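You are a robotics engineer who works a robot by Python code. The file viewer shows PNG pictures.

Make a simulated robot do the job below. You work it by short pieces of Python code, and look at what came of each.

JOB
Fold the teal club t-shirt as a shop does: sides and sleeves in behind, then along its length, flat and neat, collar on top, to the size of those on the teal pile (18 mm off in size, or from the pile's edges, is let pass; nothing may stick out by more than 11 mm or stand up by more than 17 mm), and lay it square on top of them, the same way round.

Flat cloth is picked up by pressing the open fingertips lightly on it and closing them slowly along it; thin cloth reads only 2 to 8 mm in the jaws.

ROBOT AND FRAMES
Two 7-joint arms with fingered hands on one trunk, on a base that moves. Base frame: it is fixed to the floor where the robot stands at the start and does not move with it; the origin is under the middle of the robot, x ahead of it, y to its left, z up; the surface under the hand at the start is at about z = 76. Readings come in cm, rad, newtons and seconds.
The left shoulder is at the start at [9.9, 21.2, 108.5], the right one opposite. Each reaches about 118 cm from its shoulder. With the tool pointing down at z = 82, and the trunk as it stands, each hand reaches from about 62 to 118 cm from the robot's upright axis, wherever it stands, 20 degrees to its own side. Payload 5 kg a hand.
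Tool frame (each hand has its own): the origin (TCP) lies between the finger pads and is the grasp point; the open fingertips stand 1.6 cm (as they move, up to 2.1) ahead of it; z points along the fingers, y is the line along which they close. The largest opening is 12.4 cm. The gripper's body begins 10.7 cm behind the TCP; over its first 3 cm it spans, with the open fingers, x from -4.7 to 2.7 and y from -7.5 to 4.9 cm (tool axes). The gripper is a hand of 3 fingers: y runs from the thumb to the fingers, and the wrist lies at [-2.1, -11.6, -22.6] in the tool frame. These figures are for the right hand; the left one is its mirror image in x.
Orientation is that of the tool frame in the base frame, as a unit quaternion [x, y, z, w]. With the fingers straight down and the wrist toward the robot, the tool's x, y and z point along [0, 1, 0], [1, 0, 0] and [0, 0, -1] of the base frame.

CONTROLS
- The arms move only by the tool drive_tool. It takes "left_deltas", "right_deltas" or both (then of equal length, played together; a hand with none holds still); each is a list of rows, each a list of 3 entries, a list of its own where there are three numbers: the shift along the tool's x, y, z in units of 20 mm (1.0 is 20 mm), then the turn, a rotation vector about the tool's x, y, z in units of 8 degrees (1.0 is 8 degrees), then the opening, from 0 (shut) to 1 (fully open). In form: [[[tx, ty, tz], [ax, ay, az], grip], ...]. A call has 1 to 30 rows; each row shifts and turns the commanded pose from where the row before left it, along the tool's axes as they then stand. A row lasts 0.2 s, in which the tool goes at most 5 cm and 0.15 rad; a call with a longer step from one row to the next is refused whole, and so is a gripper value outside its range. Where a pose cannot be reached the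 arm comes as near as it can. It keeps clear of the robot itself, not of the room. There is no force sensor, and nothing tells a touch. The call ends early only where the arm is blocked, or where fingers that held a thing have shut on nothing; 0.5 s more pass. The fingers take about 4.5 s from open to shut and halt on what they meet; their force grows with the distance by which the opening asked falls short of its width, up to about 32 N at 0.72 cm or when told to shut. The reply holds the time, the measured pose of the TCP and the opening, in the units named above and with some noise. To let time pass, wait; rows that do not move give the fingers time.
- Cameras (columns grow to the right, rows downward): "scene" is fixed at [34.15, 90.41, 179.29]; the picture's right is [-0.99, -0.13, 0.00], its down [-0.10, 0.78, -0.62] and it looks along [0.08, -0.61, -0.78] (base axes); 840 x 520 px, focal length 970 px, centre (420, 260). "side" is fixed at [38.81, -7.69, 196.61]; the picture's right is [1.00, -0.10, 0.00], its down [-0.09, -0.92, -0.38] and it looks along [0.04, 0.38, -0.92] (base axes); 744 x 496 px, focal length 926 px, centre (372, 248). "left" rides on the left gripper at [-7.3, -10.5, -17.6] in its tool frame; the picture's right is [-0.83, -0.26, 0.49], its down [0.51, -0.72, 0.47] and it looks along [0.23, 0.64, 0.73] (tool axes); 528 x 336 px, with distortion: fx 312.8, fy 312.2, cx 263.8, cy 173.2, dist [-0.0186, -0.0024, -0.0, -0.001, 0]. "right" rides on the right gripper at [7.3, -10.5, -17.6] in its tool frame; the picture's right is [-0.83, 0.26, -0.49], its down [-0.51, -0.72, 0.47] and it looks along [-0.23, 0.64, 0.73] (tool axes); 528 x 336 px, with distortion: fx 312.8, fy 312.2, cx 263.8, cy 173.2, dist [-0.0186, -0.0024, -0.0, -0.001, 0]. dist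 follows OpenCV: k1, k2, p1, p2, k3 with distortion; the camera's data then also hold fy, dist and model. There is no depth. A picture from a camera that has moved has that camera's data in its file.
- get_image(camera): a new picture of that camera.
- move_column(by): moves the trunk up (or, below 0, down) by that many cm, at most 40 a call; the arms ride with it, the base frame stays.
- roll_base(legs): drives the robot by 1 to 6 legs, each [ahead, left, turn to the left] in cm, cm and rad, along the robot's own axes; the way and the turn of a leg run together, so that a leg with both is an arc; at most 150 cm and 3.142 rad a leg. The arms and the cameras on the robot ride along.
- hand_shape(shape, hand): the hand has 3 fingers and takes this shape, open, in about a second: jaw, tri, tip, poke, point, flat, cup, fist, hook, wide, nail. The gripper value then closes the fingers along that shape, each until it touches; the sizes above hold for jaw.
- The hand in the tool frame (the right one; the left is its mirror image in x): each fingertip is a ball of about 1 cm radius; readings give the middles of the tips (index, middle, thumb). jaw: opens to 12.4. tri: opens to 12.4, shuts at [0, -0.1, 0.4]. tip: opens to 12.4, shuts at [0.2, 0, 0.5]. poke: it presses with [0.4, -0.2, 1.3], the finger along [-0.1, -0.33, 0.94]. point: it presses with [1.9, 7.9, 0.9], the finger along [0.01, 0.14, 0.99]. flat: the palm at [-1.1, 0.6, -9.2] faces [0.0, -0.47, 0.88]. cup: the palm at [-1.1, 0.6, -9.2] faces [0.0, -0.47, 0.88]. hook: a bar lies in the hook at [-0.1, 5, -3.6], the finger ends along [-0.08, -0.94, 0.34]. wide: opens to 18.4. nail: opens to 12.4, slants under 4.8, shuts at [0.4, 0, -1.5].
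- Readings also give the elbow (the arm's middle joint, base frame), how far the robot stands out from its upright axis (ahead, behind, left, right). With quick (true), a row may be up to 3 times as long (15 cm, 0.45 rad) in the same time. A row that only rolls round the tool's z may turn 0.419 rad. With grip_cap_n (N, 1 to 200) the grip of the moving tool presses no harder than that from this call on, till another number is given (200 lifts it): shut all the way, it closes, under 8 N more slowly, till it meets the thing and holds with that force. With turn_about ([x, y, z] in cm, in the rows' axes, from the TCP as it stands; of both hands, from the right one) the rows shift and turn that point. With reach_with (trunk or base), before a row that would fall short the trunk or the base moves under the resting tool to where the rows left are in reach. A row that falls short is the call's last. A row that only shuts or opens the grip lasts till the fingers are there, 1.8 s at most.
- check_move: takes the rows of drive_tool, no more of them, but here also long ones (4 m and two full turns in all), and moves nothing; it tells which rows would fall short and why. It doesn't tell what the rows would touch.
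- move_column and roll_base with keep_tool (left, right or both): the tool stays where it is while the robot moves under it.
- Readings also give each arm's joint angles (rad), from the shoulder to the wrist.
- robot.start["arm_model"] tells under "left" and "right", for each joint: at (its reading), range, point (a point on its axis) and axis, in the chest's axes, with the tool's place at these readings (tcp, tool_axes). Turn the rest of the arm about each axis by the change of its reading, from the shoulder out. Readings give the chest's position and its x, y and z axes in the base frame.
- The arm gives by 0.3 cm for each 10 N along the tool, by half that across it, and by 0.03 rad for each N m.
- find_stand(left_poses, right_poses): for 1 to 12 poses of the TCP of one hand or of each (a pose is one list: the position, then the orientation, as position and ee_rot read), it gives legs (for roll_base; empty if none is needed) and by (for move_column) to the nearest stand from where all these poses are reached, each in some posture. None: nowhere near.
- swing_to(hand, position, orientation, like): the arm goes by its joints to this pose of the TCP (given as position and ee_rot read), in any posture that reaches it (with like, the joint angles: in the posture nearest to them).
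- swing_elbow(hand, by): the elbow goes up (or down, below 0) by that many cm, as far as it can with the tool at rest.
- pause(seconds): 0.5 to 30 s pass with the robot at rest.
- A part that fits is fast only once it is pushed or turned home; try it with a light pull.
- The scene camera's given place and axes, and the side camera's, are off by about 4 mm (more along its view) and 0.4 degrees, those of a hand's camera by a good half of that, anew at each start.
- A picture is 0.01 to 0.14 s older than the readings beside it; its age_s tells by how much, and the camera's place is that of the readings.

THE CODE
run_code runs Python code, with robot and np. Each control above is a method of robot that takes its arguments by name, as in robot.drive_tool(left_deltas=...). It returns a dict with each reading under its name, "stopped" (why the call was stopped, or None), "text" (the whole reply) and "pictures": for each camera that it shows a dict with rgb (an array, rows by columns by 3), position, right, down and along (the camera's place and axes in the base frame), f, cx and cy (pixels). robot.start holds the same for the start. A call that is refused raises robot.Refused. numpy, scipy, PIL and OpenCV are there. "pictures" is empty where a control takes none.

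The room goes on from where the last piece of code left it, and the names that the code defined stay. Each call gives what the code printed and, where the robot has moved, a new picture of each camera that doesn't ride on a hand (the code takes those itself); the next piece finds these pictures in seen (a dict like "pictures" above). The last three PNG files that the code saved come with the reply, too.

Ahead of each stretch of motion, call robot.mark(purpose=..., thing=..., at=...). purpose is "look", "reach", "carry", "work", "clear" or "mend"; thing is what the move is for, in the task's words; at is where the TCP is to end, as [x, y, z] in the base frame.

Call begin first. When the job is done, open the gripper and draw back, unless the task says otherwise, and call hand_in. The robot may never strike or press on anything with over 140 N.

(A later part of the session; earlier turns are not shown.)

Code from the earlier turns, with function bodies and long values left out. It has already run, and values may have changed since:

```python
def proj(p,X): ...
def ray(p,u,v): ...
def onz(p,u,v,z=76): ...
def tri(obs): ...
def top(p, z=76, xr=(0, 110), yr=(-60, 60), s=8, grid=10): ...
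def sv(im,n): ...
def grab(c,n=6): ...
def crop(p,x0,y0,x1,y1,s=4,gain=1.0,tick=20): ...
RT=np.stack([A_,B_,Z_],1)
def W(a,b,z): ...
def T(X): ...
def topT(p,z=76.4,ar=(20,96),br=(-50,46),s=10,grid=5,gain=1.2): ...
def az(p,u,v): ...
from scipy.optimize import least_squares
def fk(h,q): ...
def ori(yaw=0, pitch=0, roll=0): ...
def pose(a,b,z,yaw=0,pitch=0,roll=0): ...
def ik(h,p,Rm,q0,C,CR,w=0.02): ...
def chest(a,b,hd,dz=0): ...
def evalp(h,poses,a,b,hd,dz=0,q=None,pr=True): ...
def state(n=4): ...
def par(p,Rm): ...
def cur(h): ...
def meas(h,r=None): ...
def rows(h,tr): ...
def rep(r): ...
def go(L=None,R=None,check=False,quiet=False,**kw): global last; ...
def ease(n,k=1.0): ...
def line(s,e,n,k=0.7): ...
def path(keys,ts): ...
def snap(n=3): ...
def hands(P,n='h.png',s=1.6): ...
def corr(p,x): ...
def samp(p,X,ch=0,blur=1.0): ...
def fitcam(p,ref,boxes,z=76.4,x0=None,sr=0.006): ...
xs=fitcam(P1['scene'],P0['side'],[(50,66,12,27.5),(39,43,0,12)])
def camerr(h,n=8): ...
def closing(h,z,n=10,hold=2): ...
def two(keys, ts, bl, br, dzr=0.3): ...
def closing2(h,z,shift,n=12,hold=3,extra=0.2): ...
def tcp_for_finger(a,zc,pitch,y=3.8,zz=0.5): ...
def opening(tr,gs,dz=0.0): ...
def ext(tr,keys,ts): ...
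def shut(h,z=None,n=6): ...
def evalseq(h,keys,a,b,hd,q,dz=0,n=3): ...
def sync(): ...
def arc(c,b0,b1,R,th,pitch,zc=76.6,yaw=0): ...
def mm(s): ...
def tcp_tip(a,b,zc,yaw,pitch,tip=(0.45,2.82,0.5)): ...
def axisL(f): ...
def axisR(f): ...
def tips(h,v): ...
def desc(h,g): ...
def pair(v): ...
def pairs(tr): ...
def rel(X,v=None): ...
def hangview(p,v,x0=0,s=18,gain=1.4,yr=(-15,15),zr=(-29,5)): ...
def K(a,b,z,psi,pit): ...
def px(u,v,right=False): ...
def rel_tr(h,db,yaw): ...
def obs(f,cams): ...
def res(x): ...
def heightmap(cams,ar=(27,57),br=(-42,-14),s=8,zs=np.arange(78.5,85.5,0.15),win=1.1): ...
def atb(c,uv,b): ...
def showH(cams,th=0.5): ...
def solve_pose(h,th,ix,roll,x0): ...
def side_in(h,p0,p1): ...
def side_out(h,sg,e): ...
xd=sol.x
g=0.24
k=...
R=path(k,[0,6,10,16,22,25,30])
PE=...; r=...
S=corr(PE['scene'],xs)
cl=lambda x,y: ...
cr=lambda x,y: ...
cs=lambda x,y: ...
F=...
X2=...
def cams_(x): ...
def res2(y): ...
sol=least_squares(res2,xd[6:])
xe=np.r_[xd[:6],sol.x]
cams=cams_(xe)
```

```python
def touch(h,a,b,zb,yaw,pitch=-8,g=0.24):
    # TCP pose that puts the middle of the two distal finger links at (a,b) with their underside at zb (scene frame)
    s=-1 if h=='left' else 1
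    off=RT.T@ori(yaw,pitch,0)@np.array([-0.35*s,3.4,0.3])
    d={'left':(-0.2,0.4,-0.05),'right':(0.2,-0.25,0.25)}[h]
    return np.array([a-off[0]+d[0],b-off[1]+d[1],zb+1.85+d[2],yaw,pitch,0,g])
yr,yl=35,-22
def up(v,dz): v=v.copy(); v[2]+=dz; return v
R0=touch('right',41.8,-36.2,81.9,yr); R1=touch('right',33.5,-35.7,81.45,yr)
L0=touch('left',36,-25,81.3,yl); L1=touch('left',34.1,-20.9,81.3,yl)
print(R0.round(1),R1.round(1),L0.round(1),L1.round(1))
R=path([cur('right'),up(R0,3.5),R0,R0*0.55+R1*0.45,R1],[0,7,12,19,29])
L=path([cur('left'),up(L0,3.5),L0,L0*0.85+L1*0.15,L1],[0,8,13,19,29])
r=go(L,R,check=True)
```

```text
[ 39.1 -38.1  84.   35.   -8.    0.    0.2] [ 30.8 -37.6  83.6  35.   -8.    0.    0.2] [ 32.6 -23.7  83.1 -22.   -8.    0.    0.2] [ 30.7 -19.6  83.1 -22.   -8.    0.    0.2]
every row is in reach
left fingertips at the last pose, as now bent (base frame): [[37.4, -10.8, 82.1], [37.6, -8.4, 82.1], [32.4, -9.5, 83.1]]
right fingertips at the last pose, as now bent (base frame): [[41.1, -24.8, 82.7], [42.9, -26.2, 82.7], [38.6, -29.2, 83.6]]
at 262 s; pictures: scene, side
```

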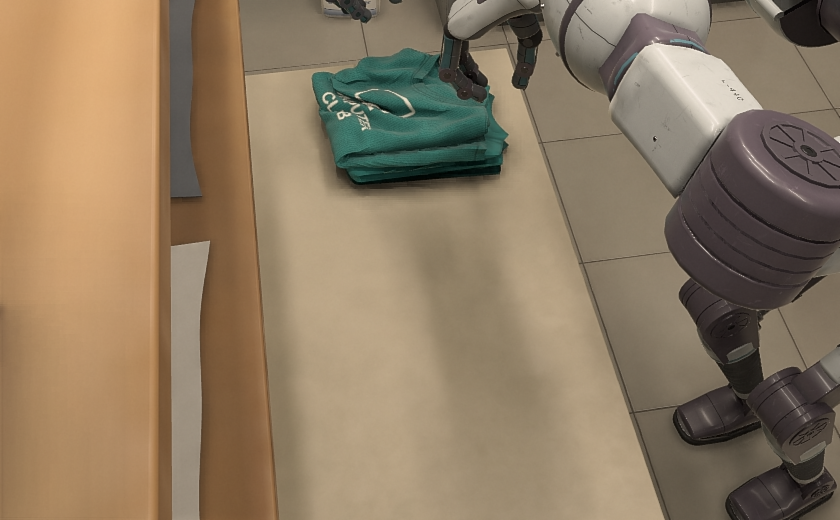

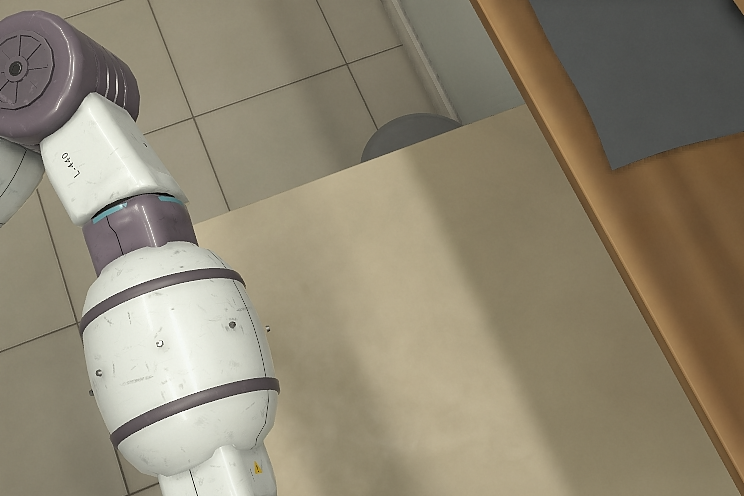

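```python
R0=touch('right',41.8,-36.2,81.9,44); Rm=touch('right',37.0,-35.9,81.6,38); R1=touch('right',33.5,-35.7,81.45,33)
L0=touch('left',36,-25,81.3,-14); Lm=touch('left',35.1,-23.2,81.3,-20); L1=touch('left',34.1,-20.9,81.3,-26)
R=np.vstack([path([cur('right'),up(R0,3.5),R0],[0,9,15]),line(R0,Rm,11)])
L=np.vstack([path([cur('left'),up(L0,3.5),L0],[0,9,15]),line(L0,Lm,11)])
r=go(L,R,check=True)
if 'every row is in reach' in r['text']:
    robot.mark(purpose='mend',thing='teal club t-shirt, draw its shoulders back',at=list(W(*R1[:3])))
    r=go(L,R)
    PF=snap(6); hands(PF)
    sv(crop(PF['scene'],310,30,550,200,6,1.7),'s.png')
    sv(np.hstack([topT(PF[c],82,(24,60),(-45,-10),22,5,1.3) for c in('left','right')]),'t.png')
```

```text
every row is in reach
left fingertips at the last pose, as now bent (base frame): [[39.0, -12.7, 82.1], [39.2, -10.3, 82.1], [34.1, -11.6, 83.1]]
right fingertips at the last pose, as now bent (base frame): [[44.5, -24.0, 82.9], [46.4, -25.4, 82.9], [42.3, -28.6, 83.8]]
t 267.7 stopped None
left cmd [ 31.66 -21.99  83.1  -20.    -8.     0.     0.24] 
   meas [ 31.8  -21.79  82.99 -19.93  -8.12   0.26] w 3.0 tips [[-0.85, 2.48, 0.5], [1.59, 2.55, 0.53], [0.0, -2.64, 0.28]] 
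   q [2.192, -0.005, -1.593, 1.981, 1.051, -1.494, 1.456] elb [ 30.  27. 108.]
right cmd [ 34.36 -37.92  83.7   38.    -8.     0.     0.24] 
   meas [ 34.35 -37.96  83.78  38.07  -8.19   0.04] w 3.09 tips [[0.76, 2.51, 0.48], [-1.46, 2.48, 0.51], [-0.01, -2.57, 0.34]] 
   q [2.447, 1.85, -1.785, 2.286, 1.541, -1.126, -0.017] elb [ -8. -68. 105.]
at 268 s; pictures: scene, side, h.png, s.png, t.png
```

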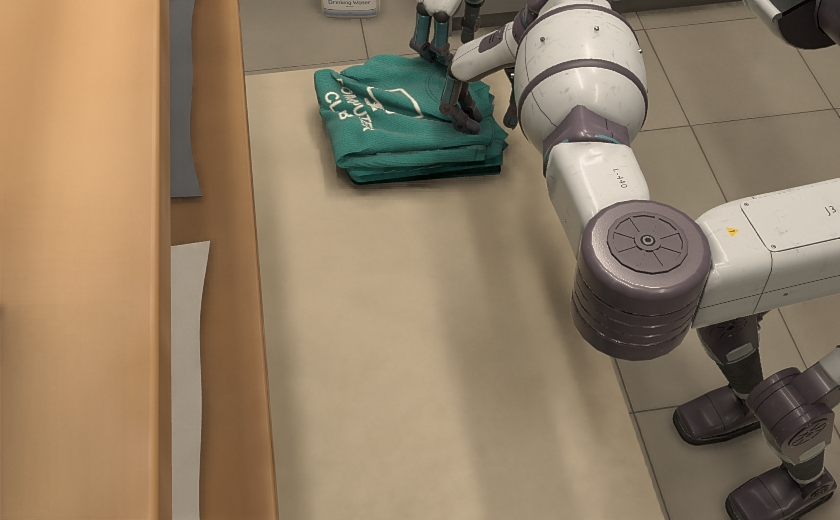

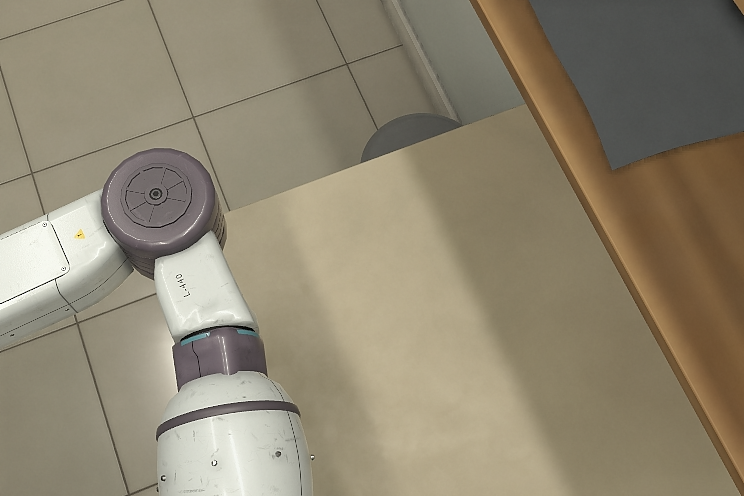

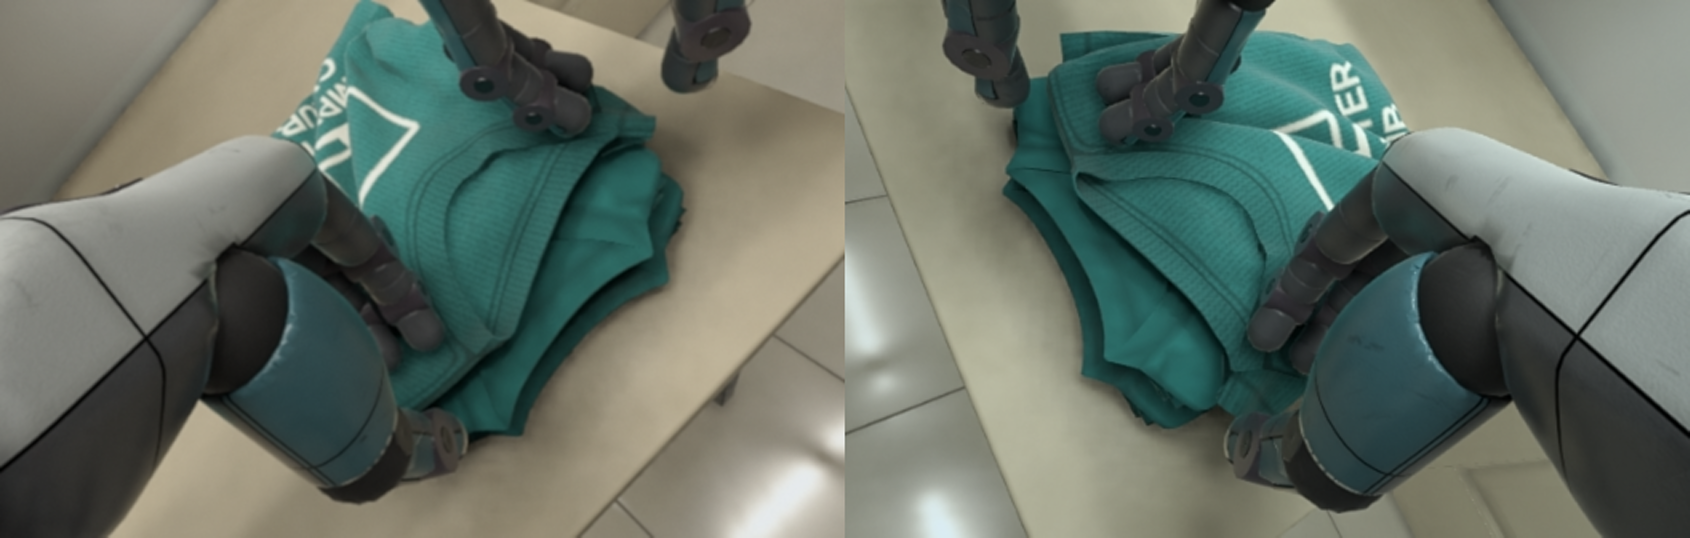

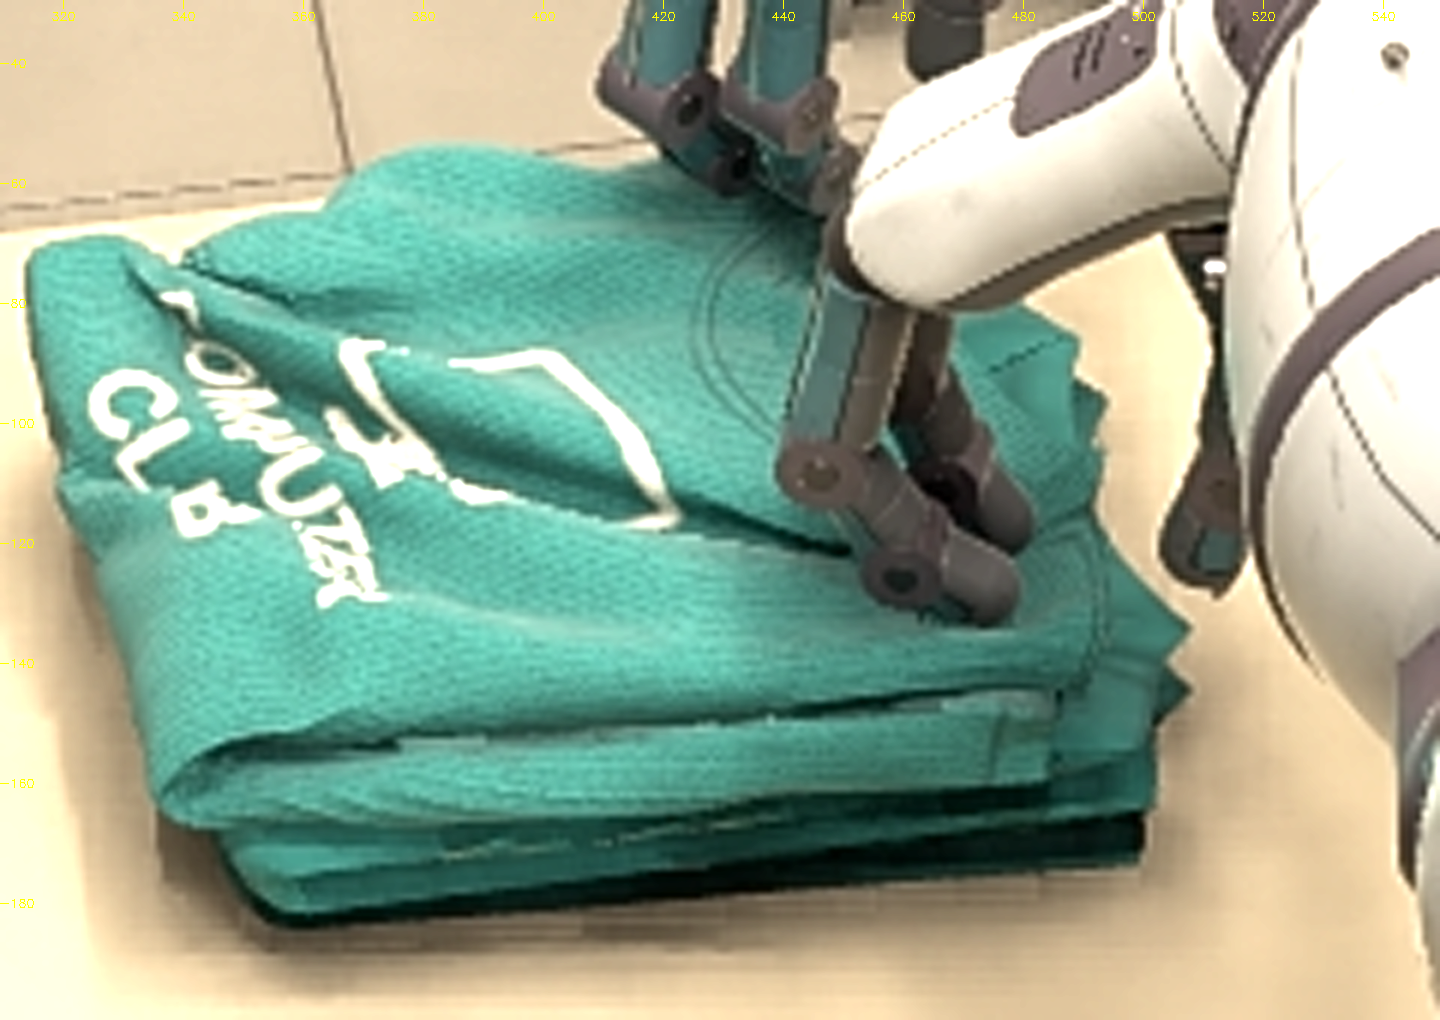

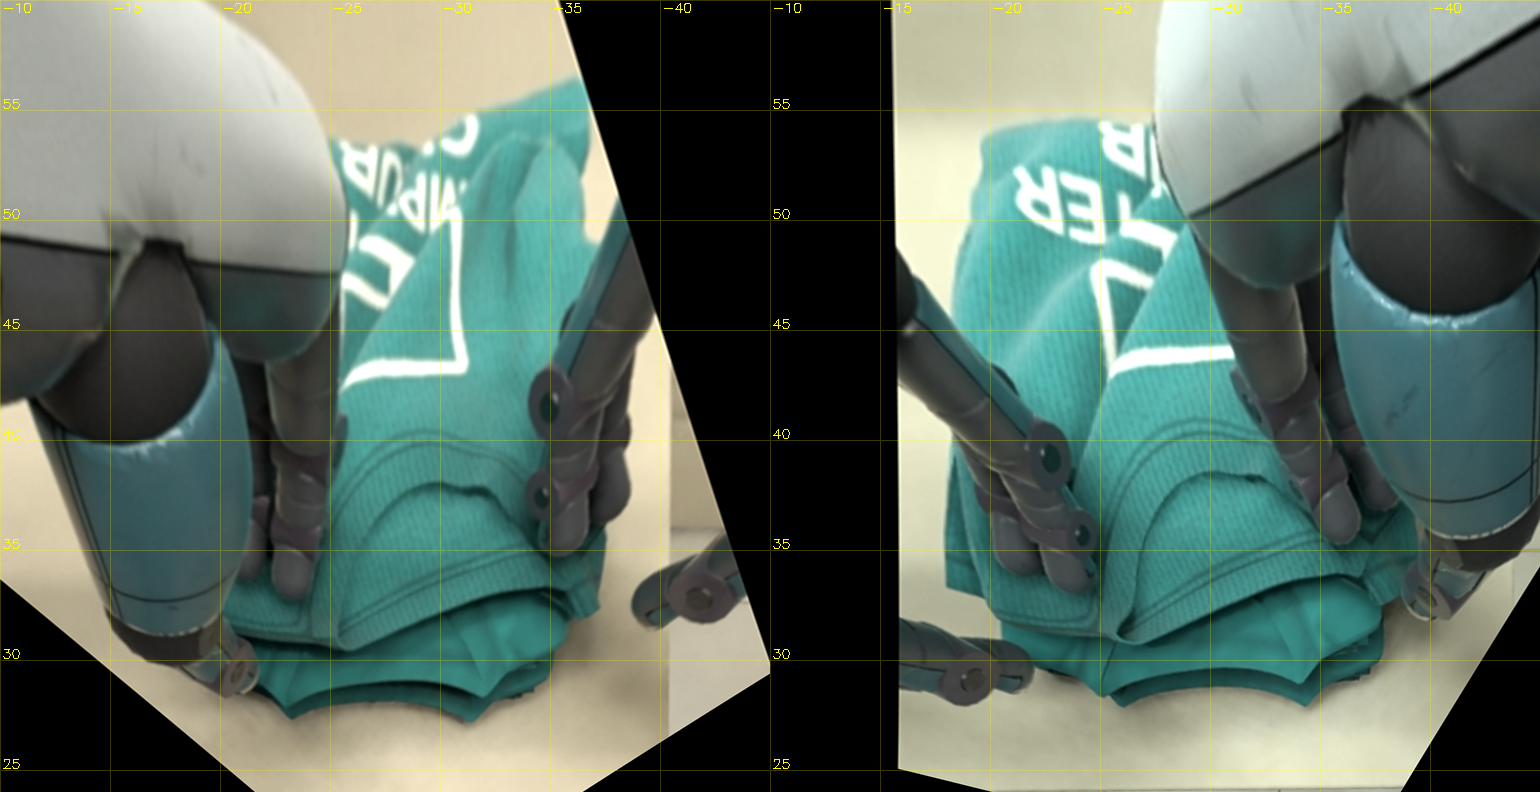

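```python
R1=touch('right',33.0,-34.8,81.15,33); L1=touch('left',34.4,-20.6,81.3,-26)
R=line(cur('right'),R1,12); L=line(cur('left'),L1,12)
r=go(L,R,check=True)
if 'every row is in reach' in r['text']:
    r=go(L,R)
    PF=snap(6); hands(PF)
    sv(crop(PF['scene'],310,30,550,200,6,1.7),'s.png')
    sv(np.hstack([topT(PF[c],81.5,(24,60),(-45,-10),22,5,1.3) for c in('left','right')]),'t.png')
```

```text
every row is in reach
left fingertips at the last pose, as now bent (base frame): [[37.5, -10.3, 82.1], [37.9, -7.9, 82.1], [32.7, -8.7, 83.1]]
right fingertips at the last pose, as now bent (base frame): [[40.4, -24.0, 82.4], [42.1, -25.5, 82.4], [37.7, -28.4, 83.4]]
t 270.5 stopped None
left cmd [ 31.06 -19.06  83.1  -26.    -8.    -0.     0.24] 
   meas [ 31.19 -18.85  83.02 -25.97  -8.22   0.07] w 3.0 tips [[-0.85, 2.48, 0.5], [1.59, 2.55, 0.53], [0.0, -2.64, 0.28]] 
   q [2.192, 0.075, -1.595, 2.046, 1.059, -1.435, 1.351] elb [ 30.  31. 108.]
right cmd [ 30.22 -36.57  83.25  33.    -8.     0.     0.24] 
   meas [ 30.22 -36.6   83.31  33.44  -8.12  -0.14] w 3.09 tips [[0.76, 2.51, 0.48], [-1.46, 2.48, 0.51], [-0.01, -2.57, 0.34]] 
   q [2.442, 1.925, -1.789, 2.407, 1.457, -1.134, 0.12] elb [-12. -68. 105.]
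at 271 s; pictures: scene, side, h.png, s.png, t.png
```

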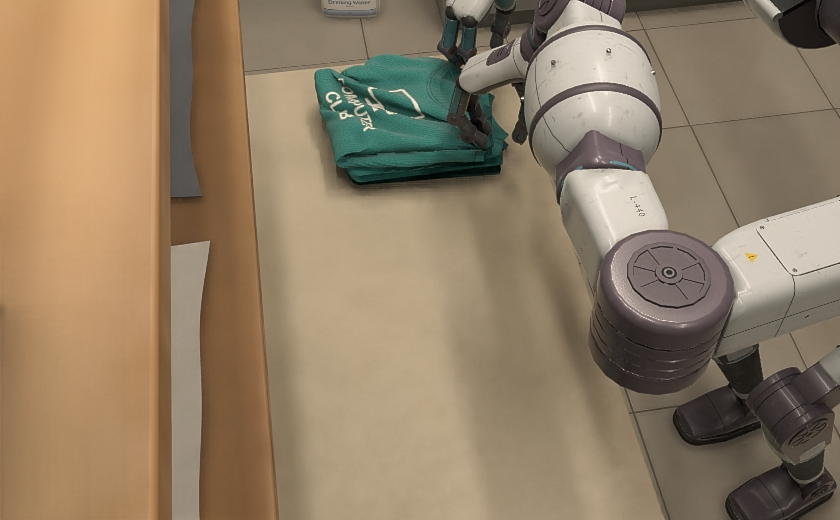

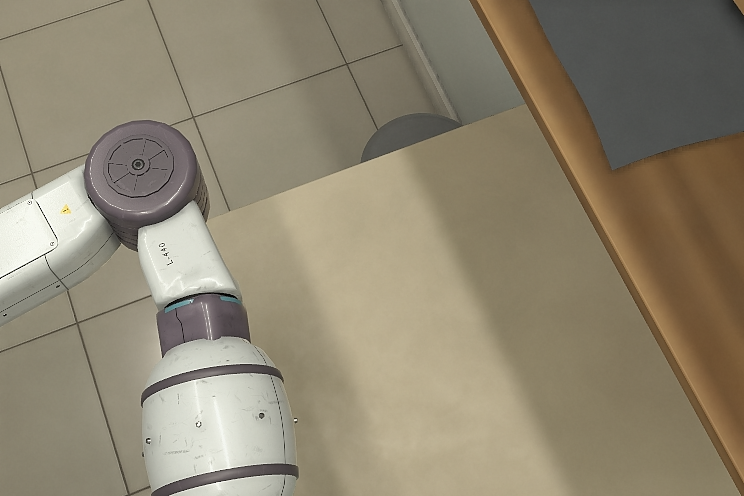

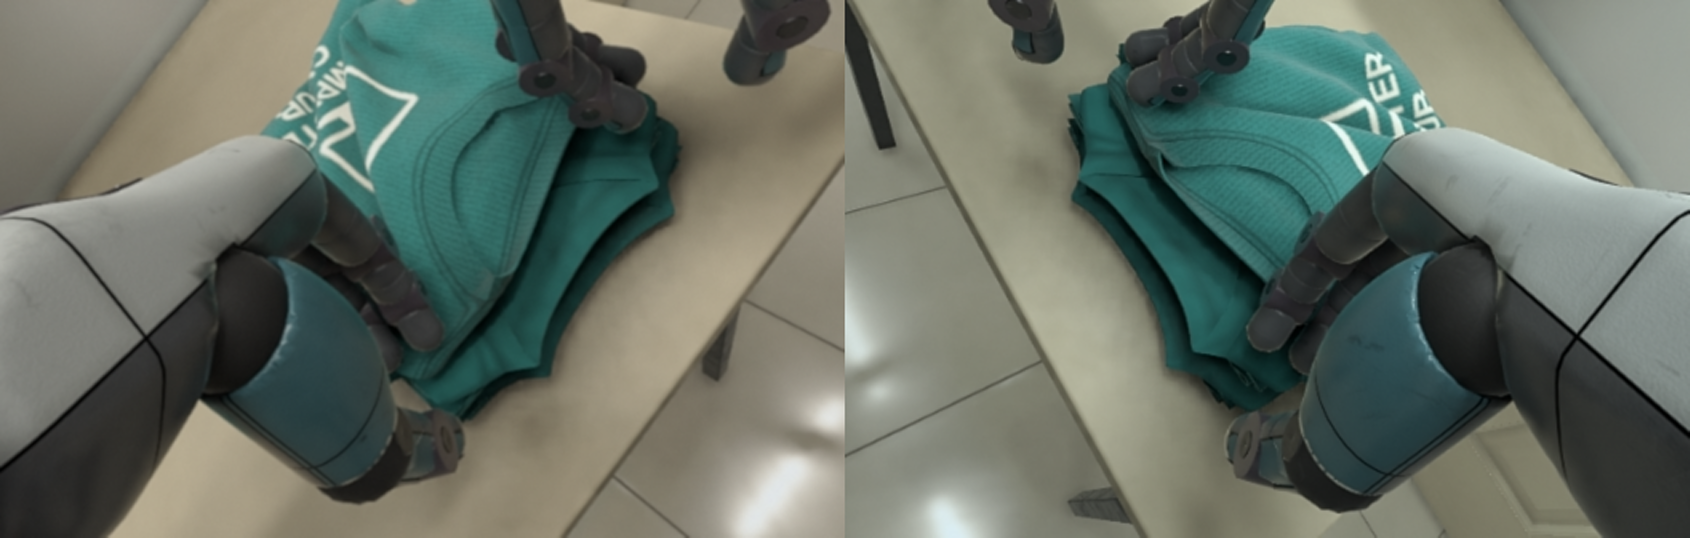

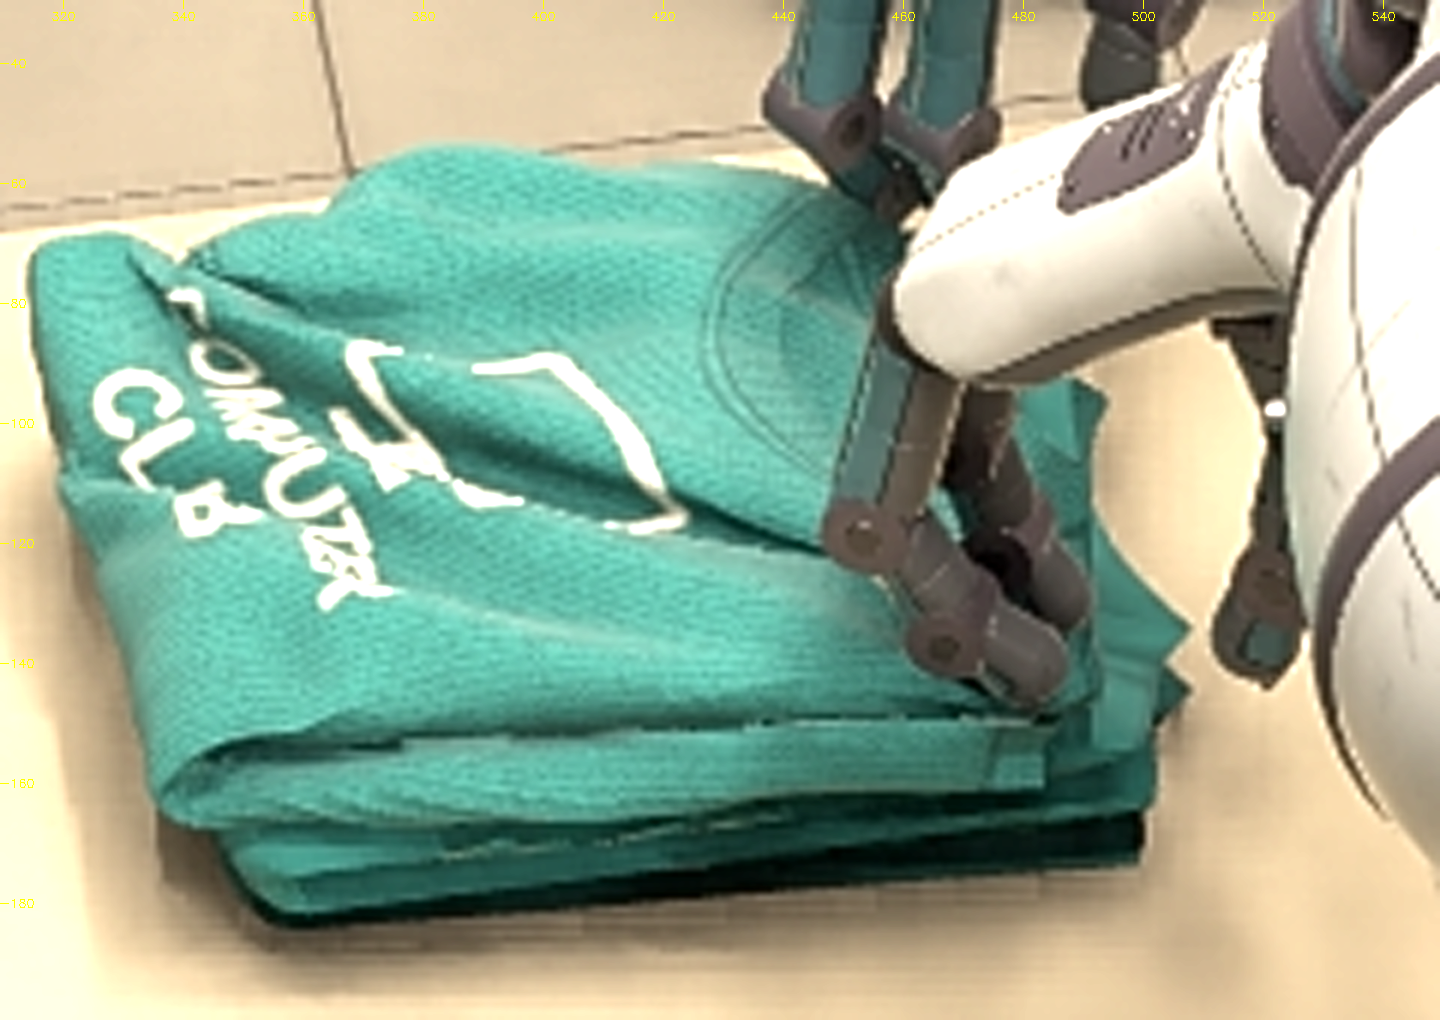

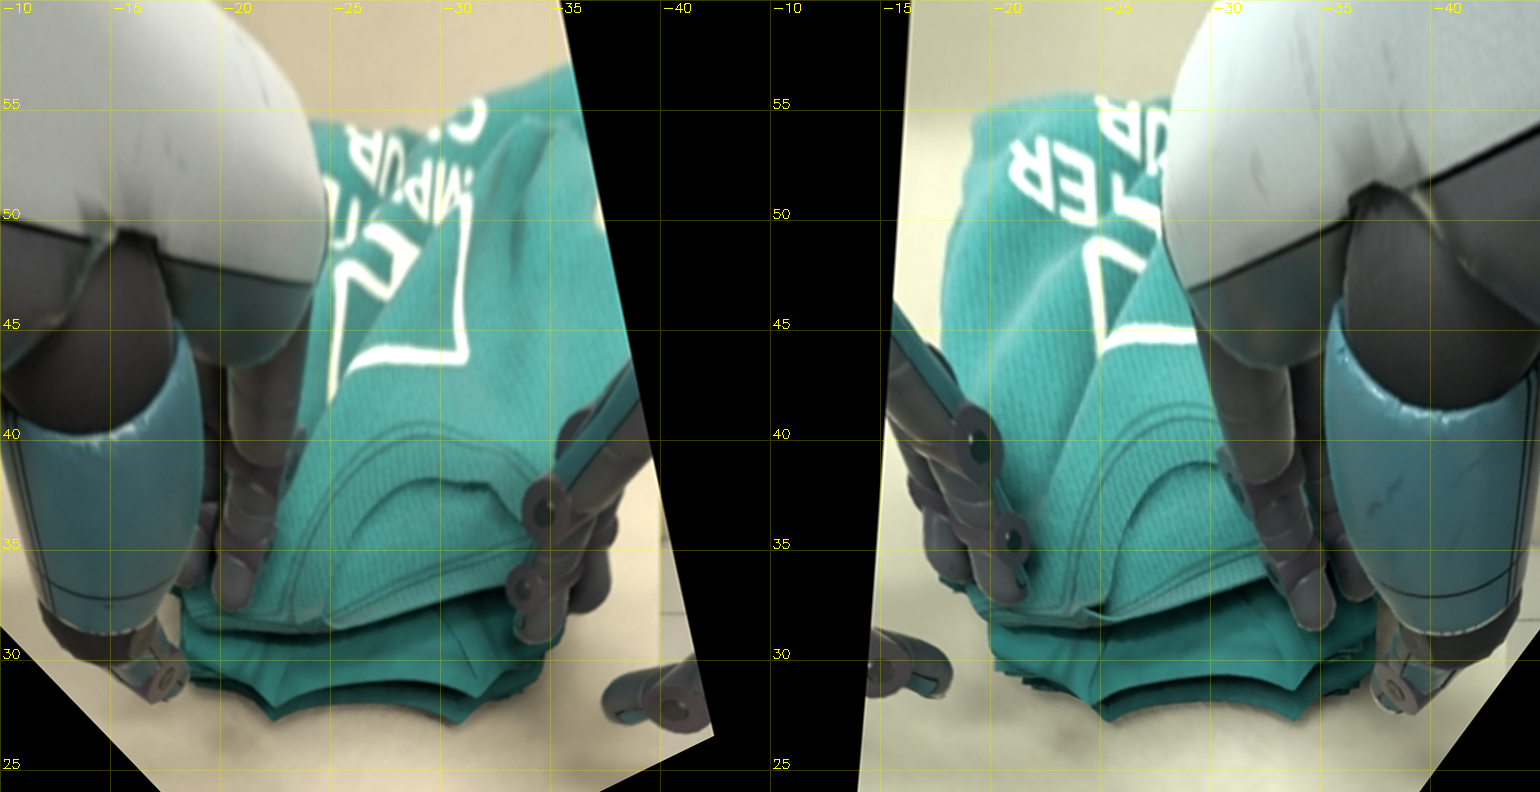

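```python
sR=cur('right'); sL=cur('left')
R=path([sR,up(sR,3.5),[37,-41,92,60,-12,0,0.36]],[0,4,14])
L=path([sL,up(sL,3.5),[33.5,-14,97,-14,-12,0,0.24]],[0,4,14])
r=go(L,R,check=True)
if 'every row is in reach' in r['text']:
    robot.mark(purpose='mend',thing='teal club t-shirt, go to pinch the right shoulder',at=list(W(37,-41,92)))
    r=go(L,R)
    PG=snap(8); hands(PG)
    sv(crop(PG['scene'],310,30,550,200,6,1.7),'s.png')
    sv(np.hstack([topT(corr(PG['left'],xd[:6]),82,(24,60),(-45,-10),22,5,1.3),topT(PG['right'],82,(24,60),(-45,-10),22,5,1.3)]),'t.png')
```

```text
every row is in reach
left fingertips at the last pose, as now bent (base frame): [[38.6, -4.3, 95.9], [38.5, -1.9, 95.9], [33.6, -3.8, 97.2]]
right fingertips at the last pose, as now bent (base frame): [[47.0, -26.2, 91.0], [49.2, -26.7, 91.0], [46.6, -31.2, 92.3]]
t 273.7 stopped None
left cmd [ 33.5  -14.    97.   -14.   -12.    -0.     0.24] 
   meas [ 33.68 -13.83  96.88 -14.26 -12.02  -0.07] w 2.99 tips [[-0.85, 2.48, 0.5], [1.59, 2.55, 0.53], [0.0, -2.64, 0.28]] 
   q [2.339, 0.143, -1.401, 1.991, 1.34, -1.611, 1.386] elb [ 28.  34. 116.]
right cmd [ 37.   -41.    92.    60.   -12.    -0.     0.36] 
   meas [ 37.01 -40.96  92.04  60.16 -12.04   0.23] w 4.37 tips [[0.79, 3.14, 0.53], [-1.55, 3.25, 0.46], [-0.06, -3.32, 0.3]] 
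   q [2.491, 1.73, -1.639, 2.089, 1.84, -1.393, -0.473] elb [ -3. -68. 107.]
at 274 s; pictures: scene, side, h.png, s.png, t.png
```

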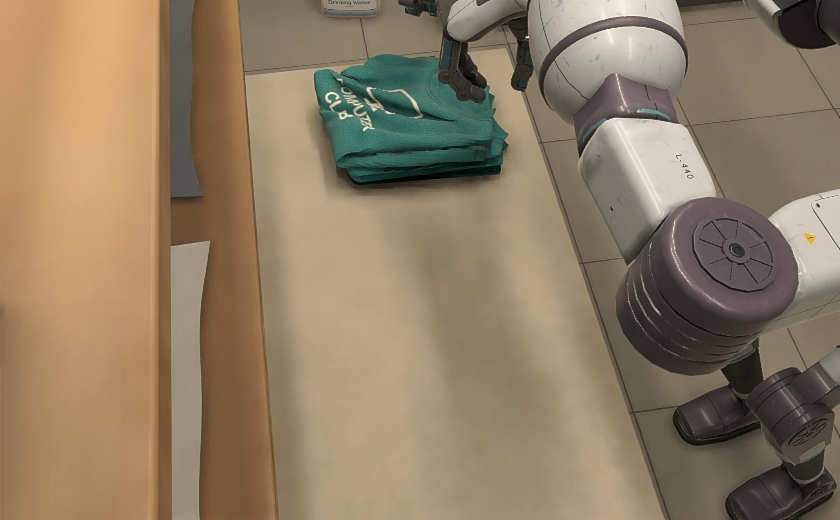

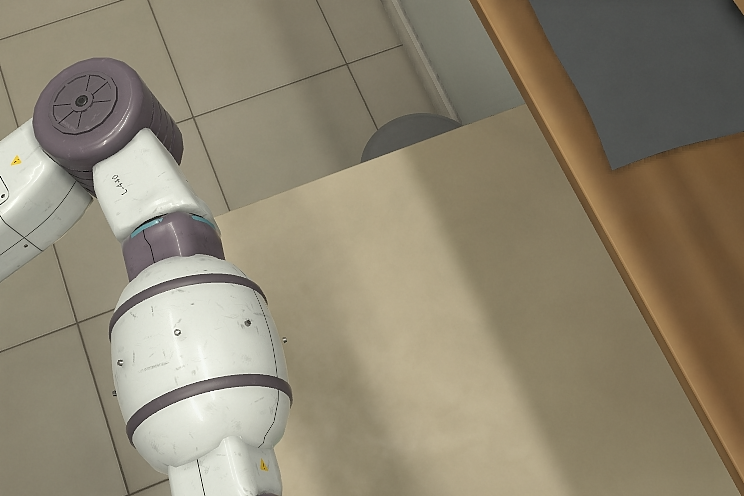

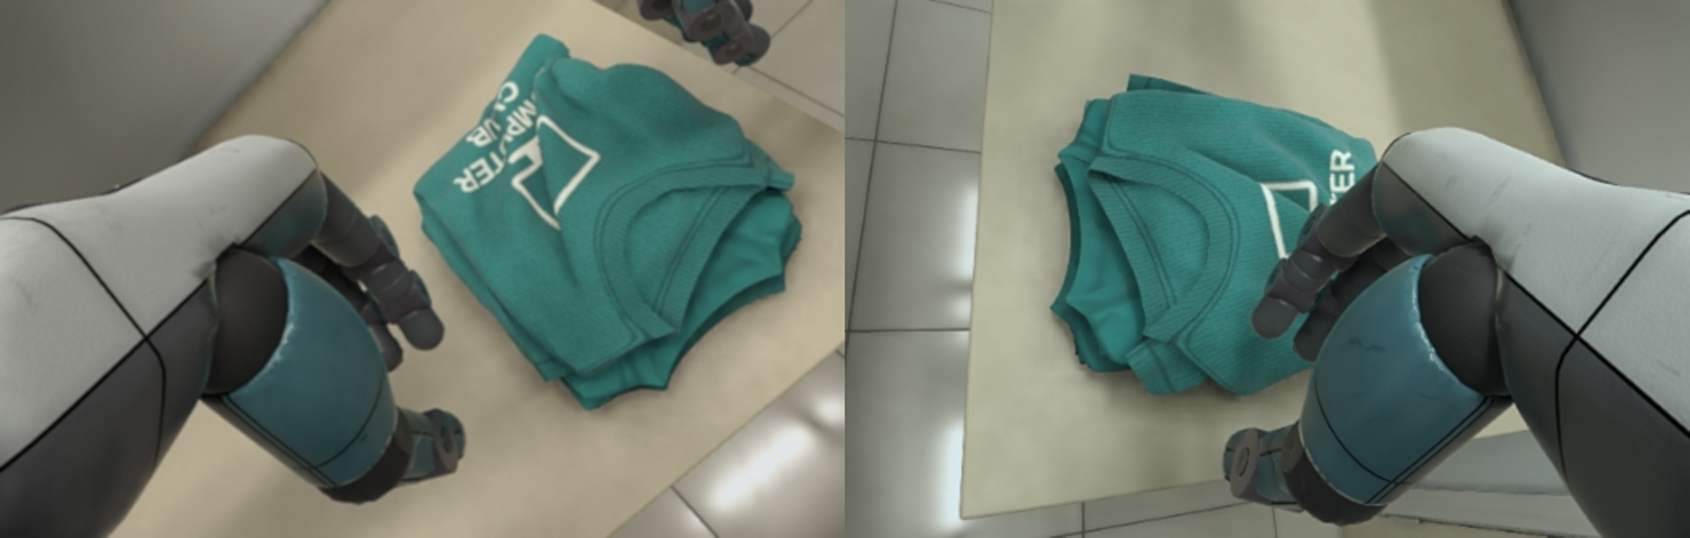

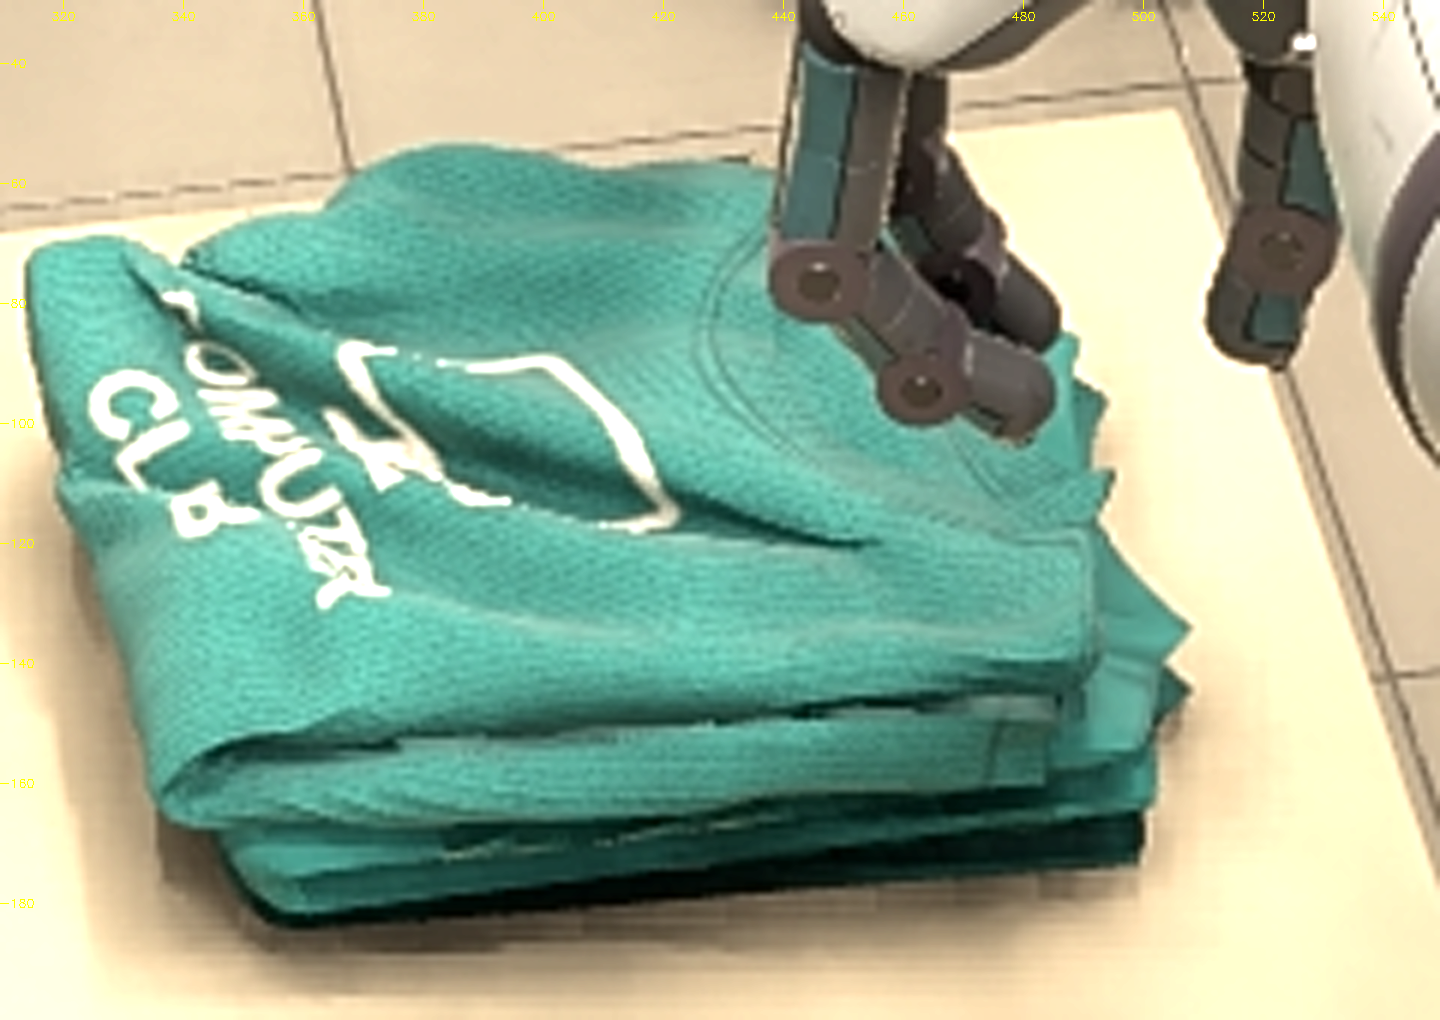

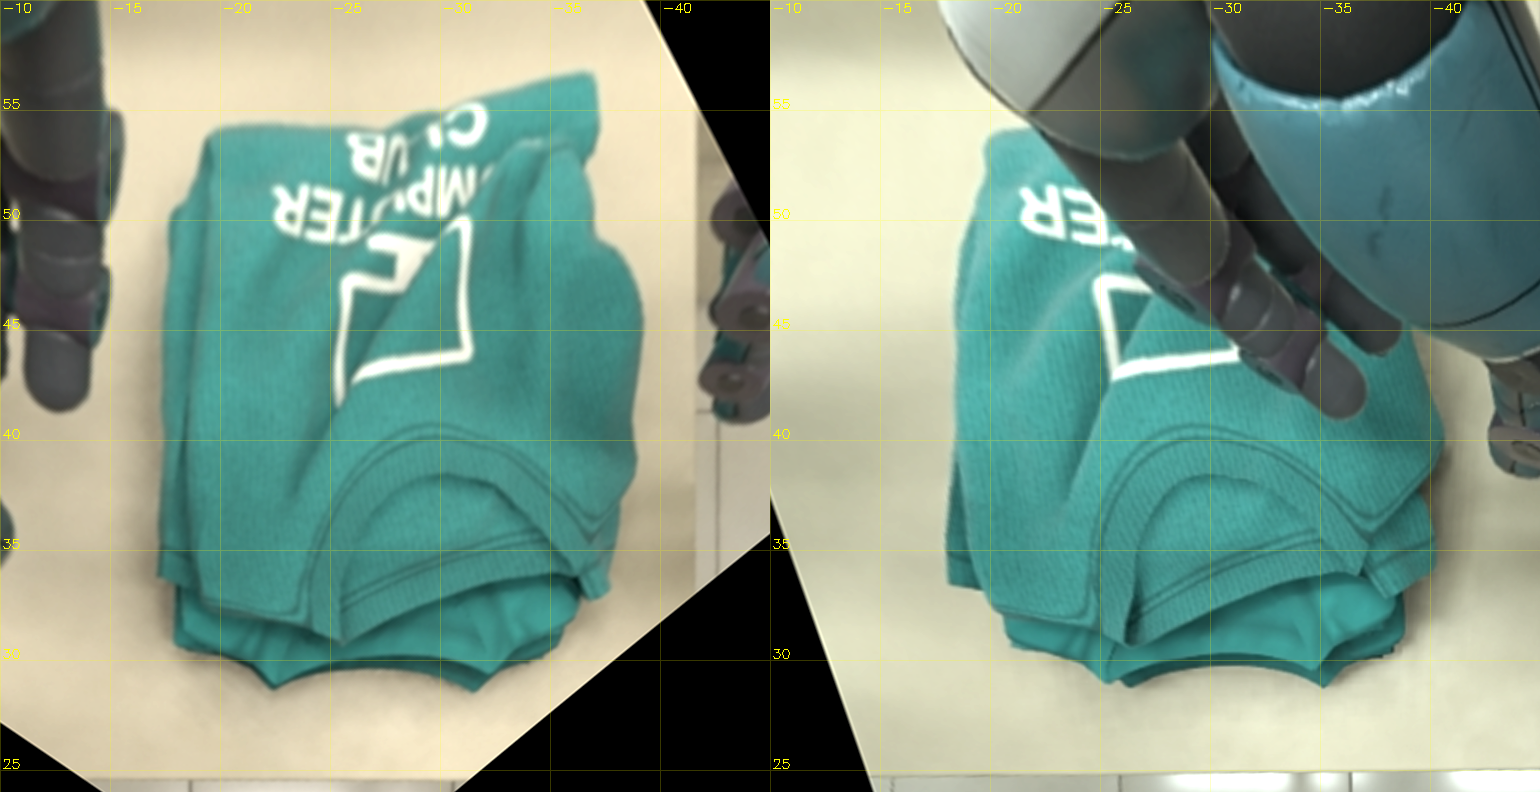

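```python
sv(crop(PG['left'],245,10,520,265,5,1.6),'l.png')
sv(crop(PG['right'],110,35,340,265,6,1.9),'r.png')
```

```text
at 274 s; pictures: l.png, r.png
```

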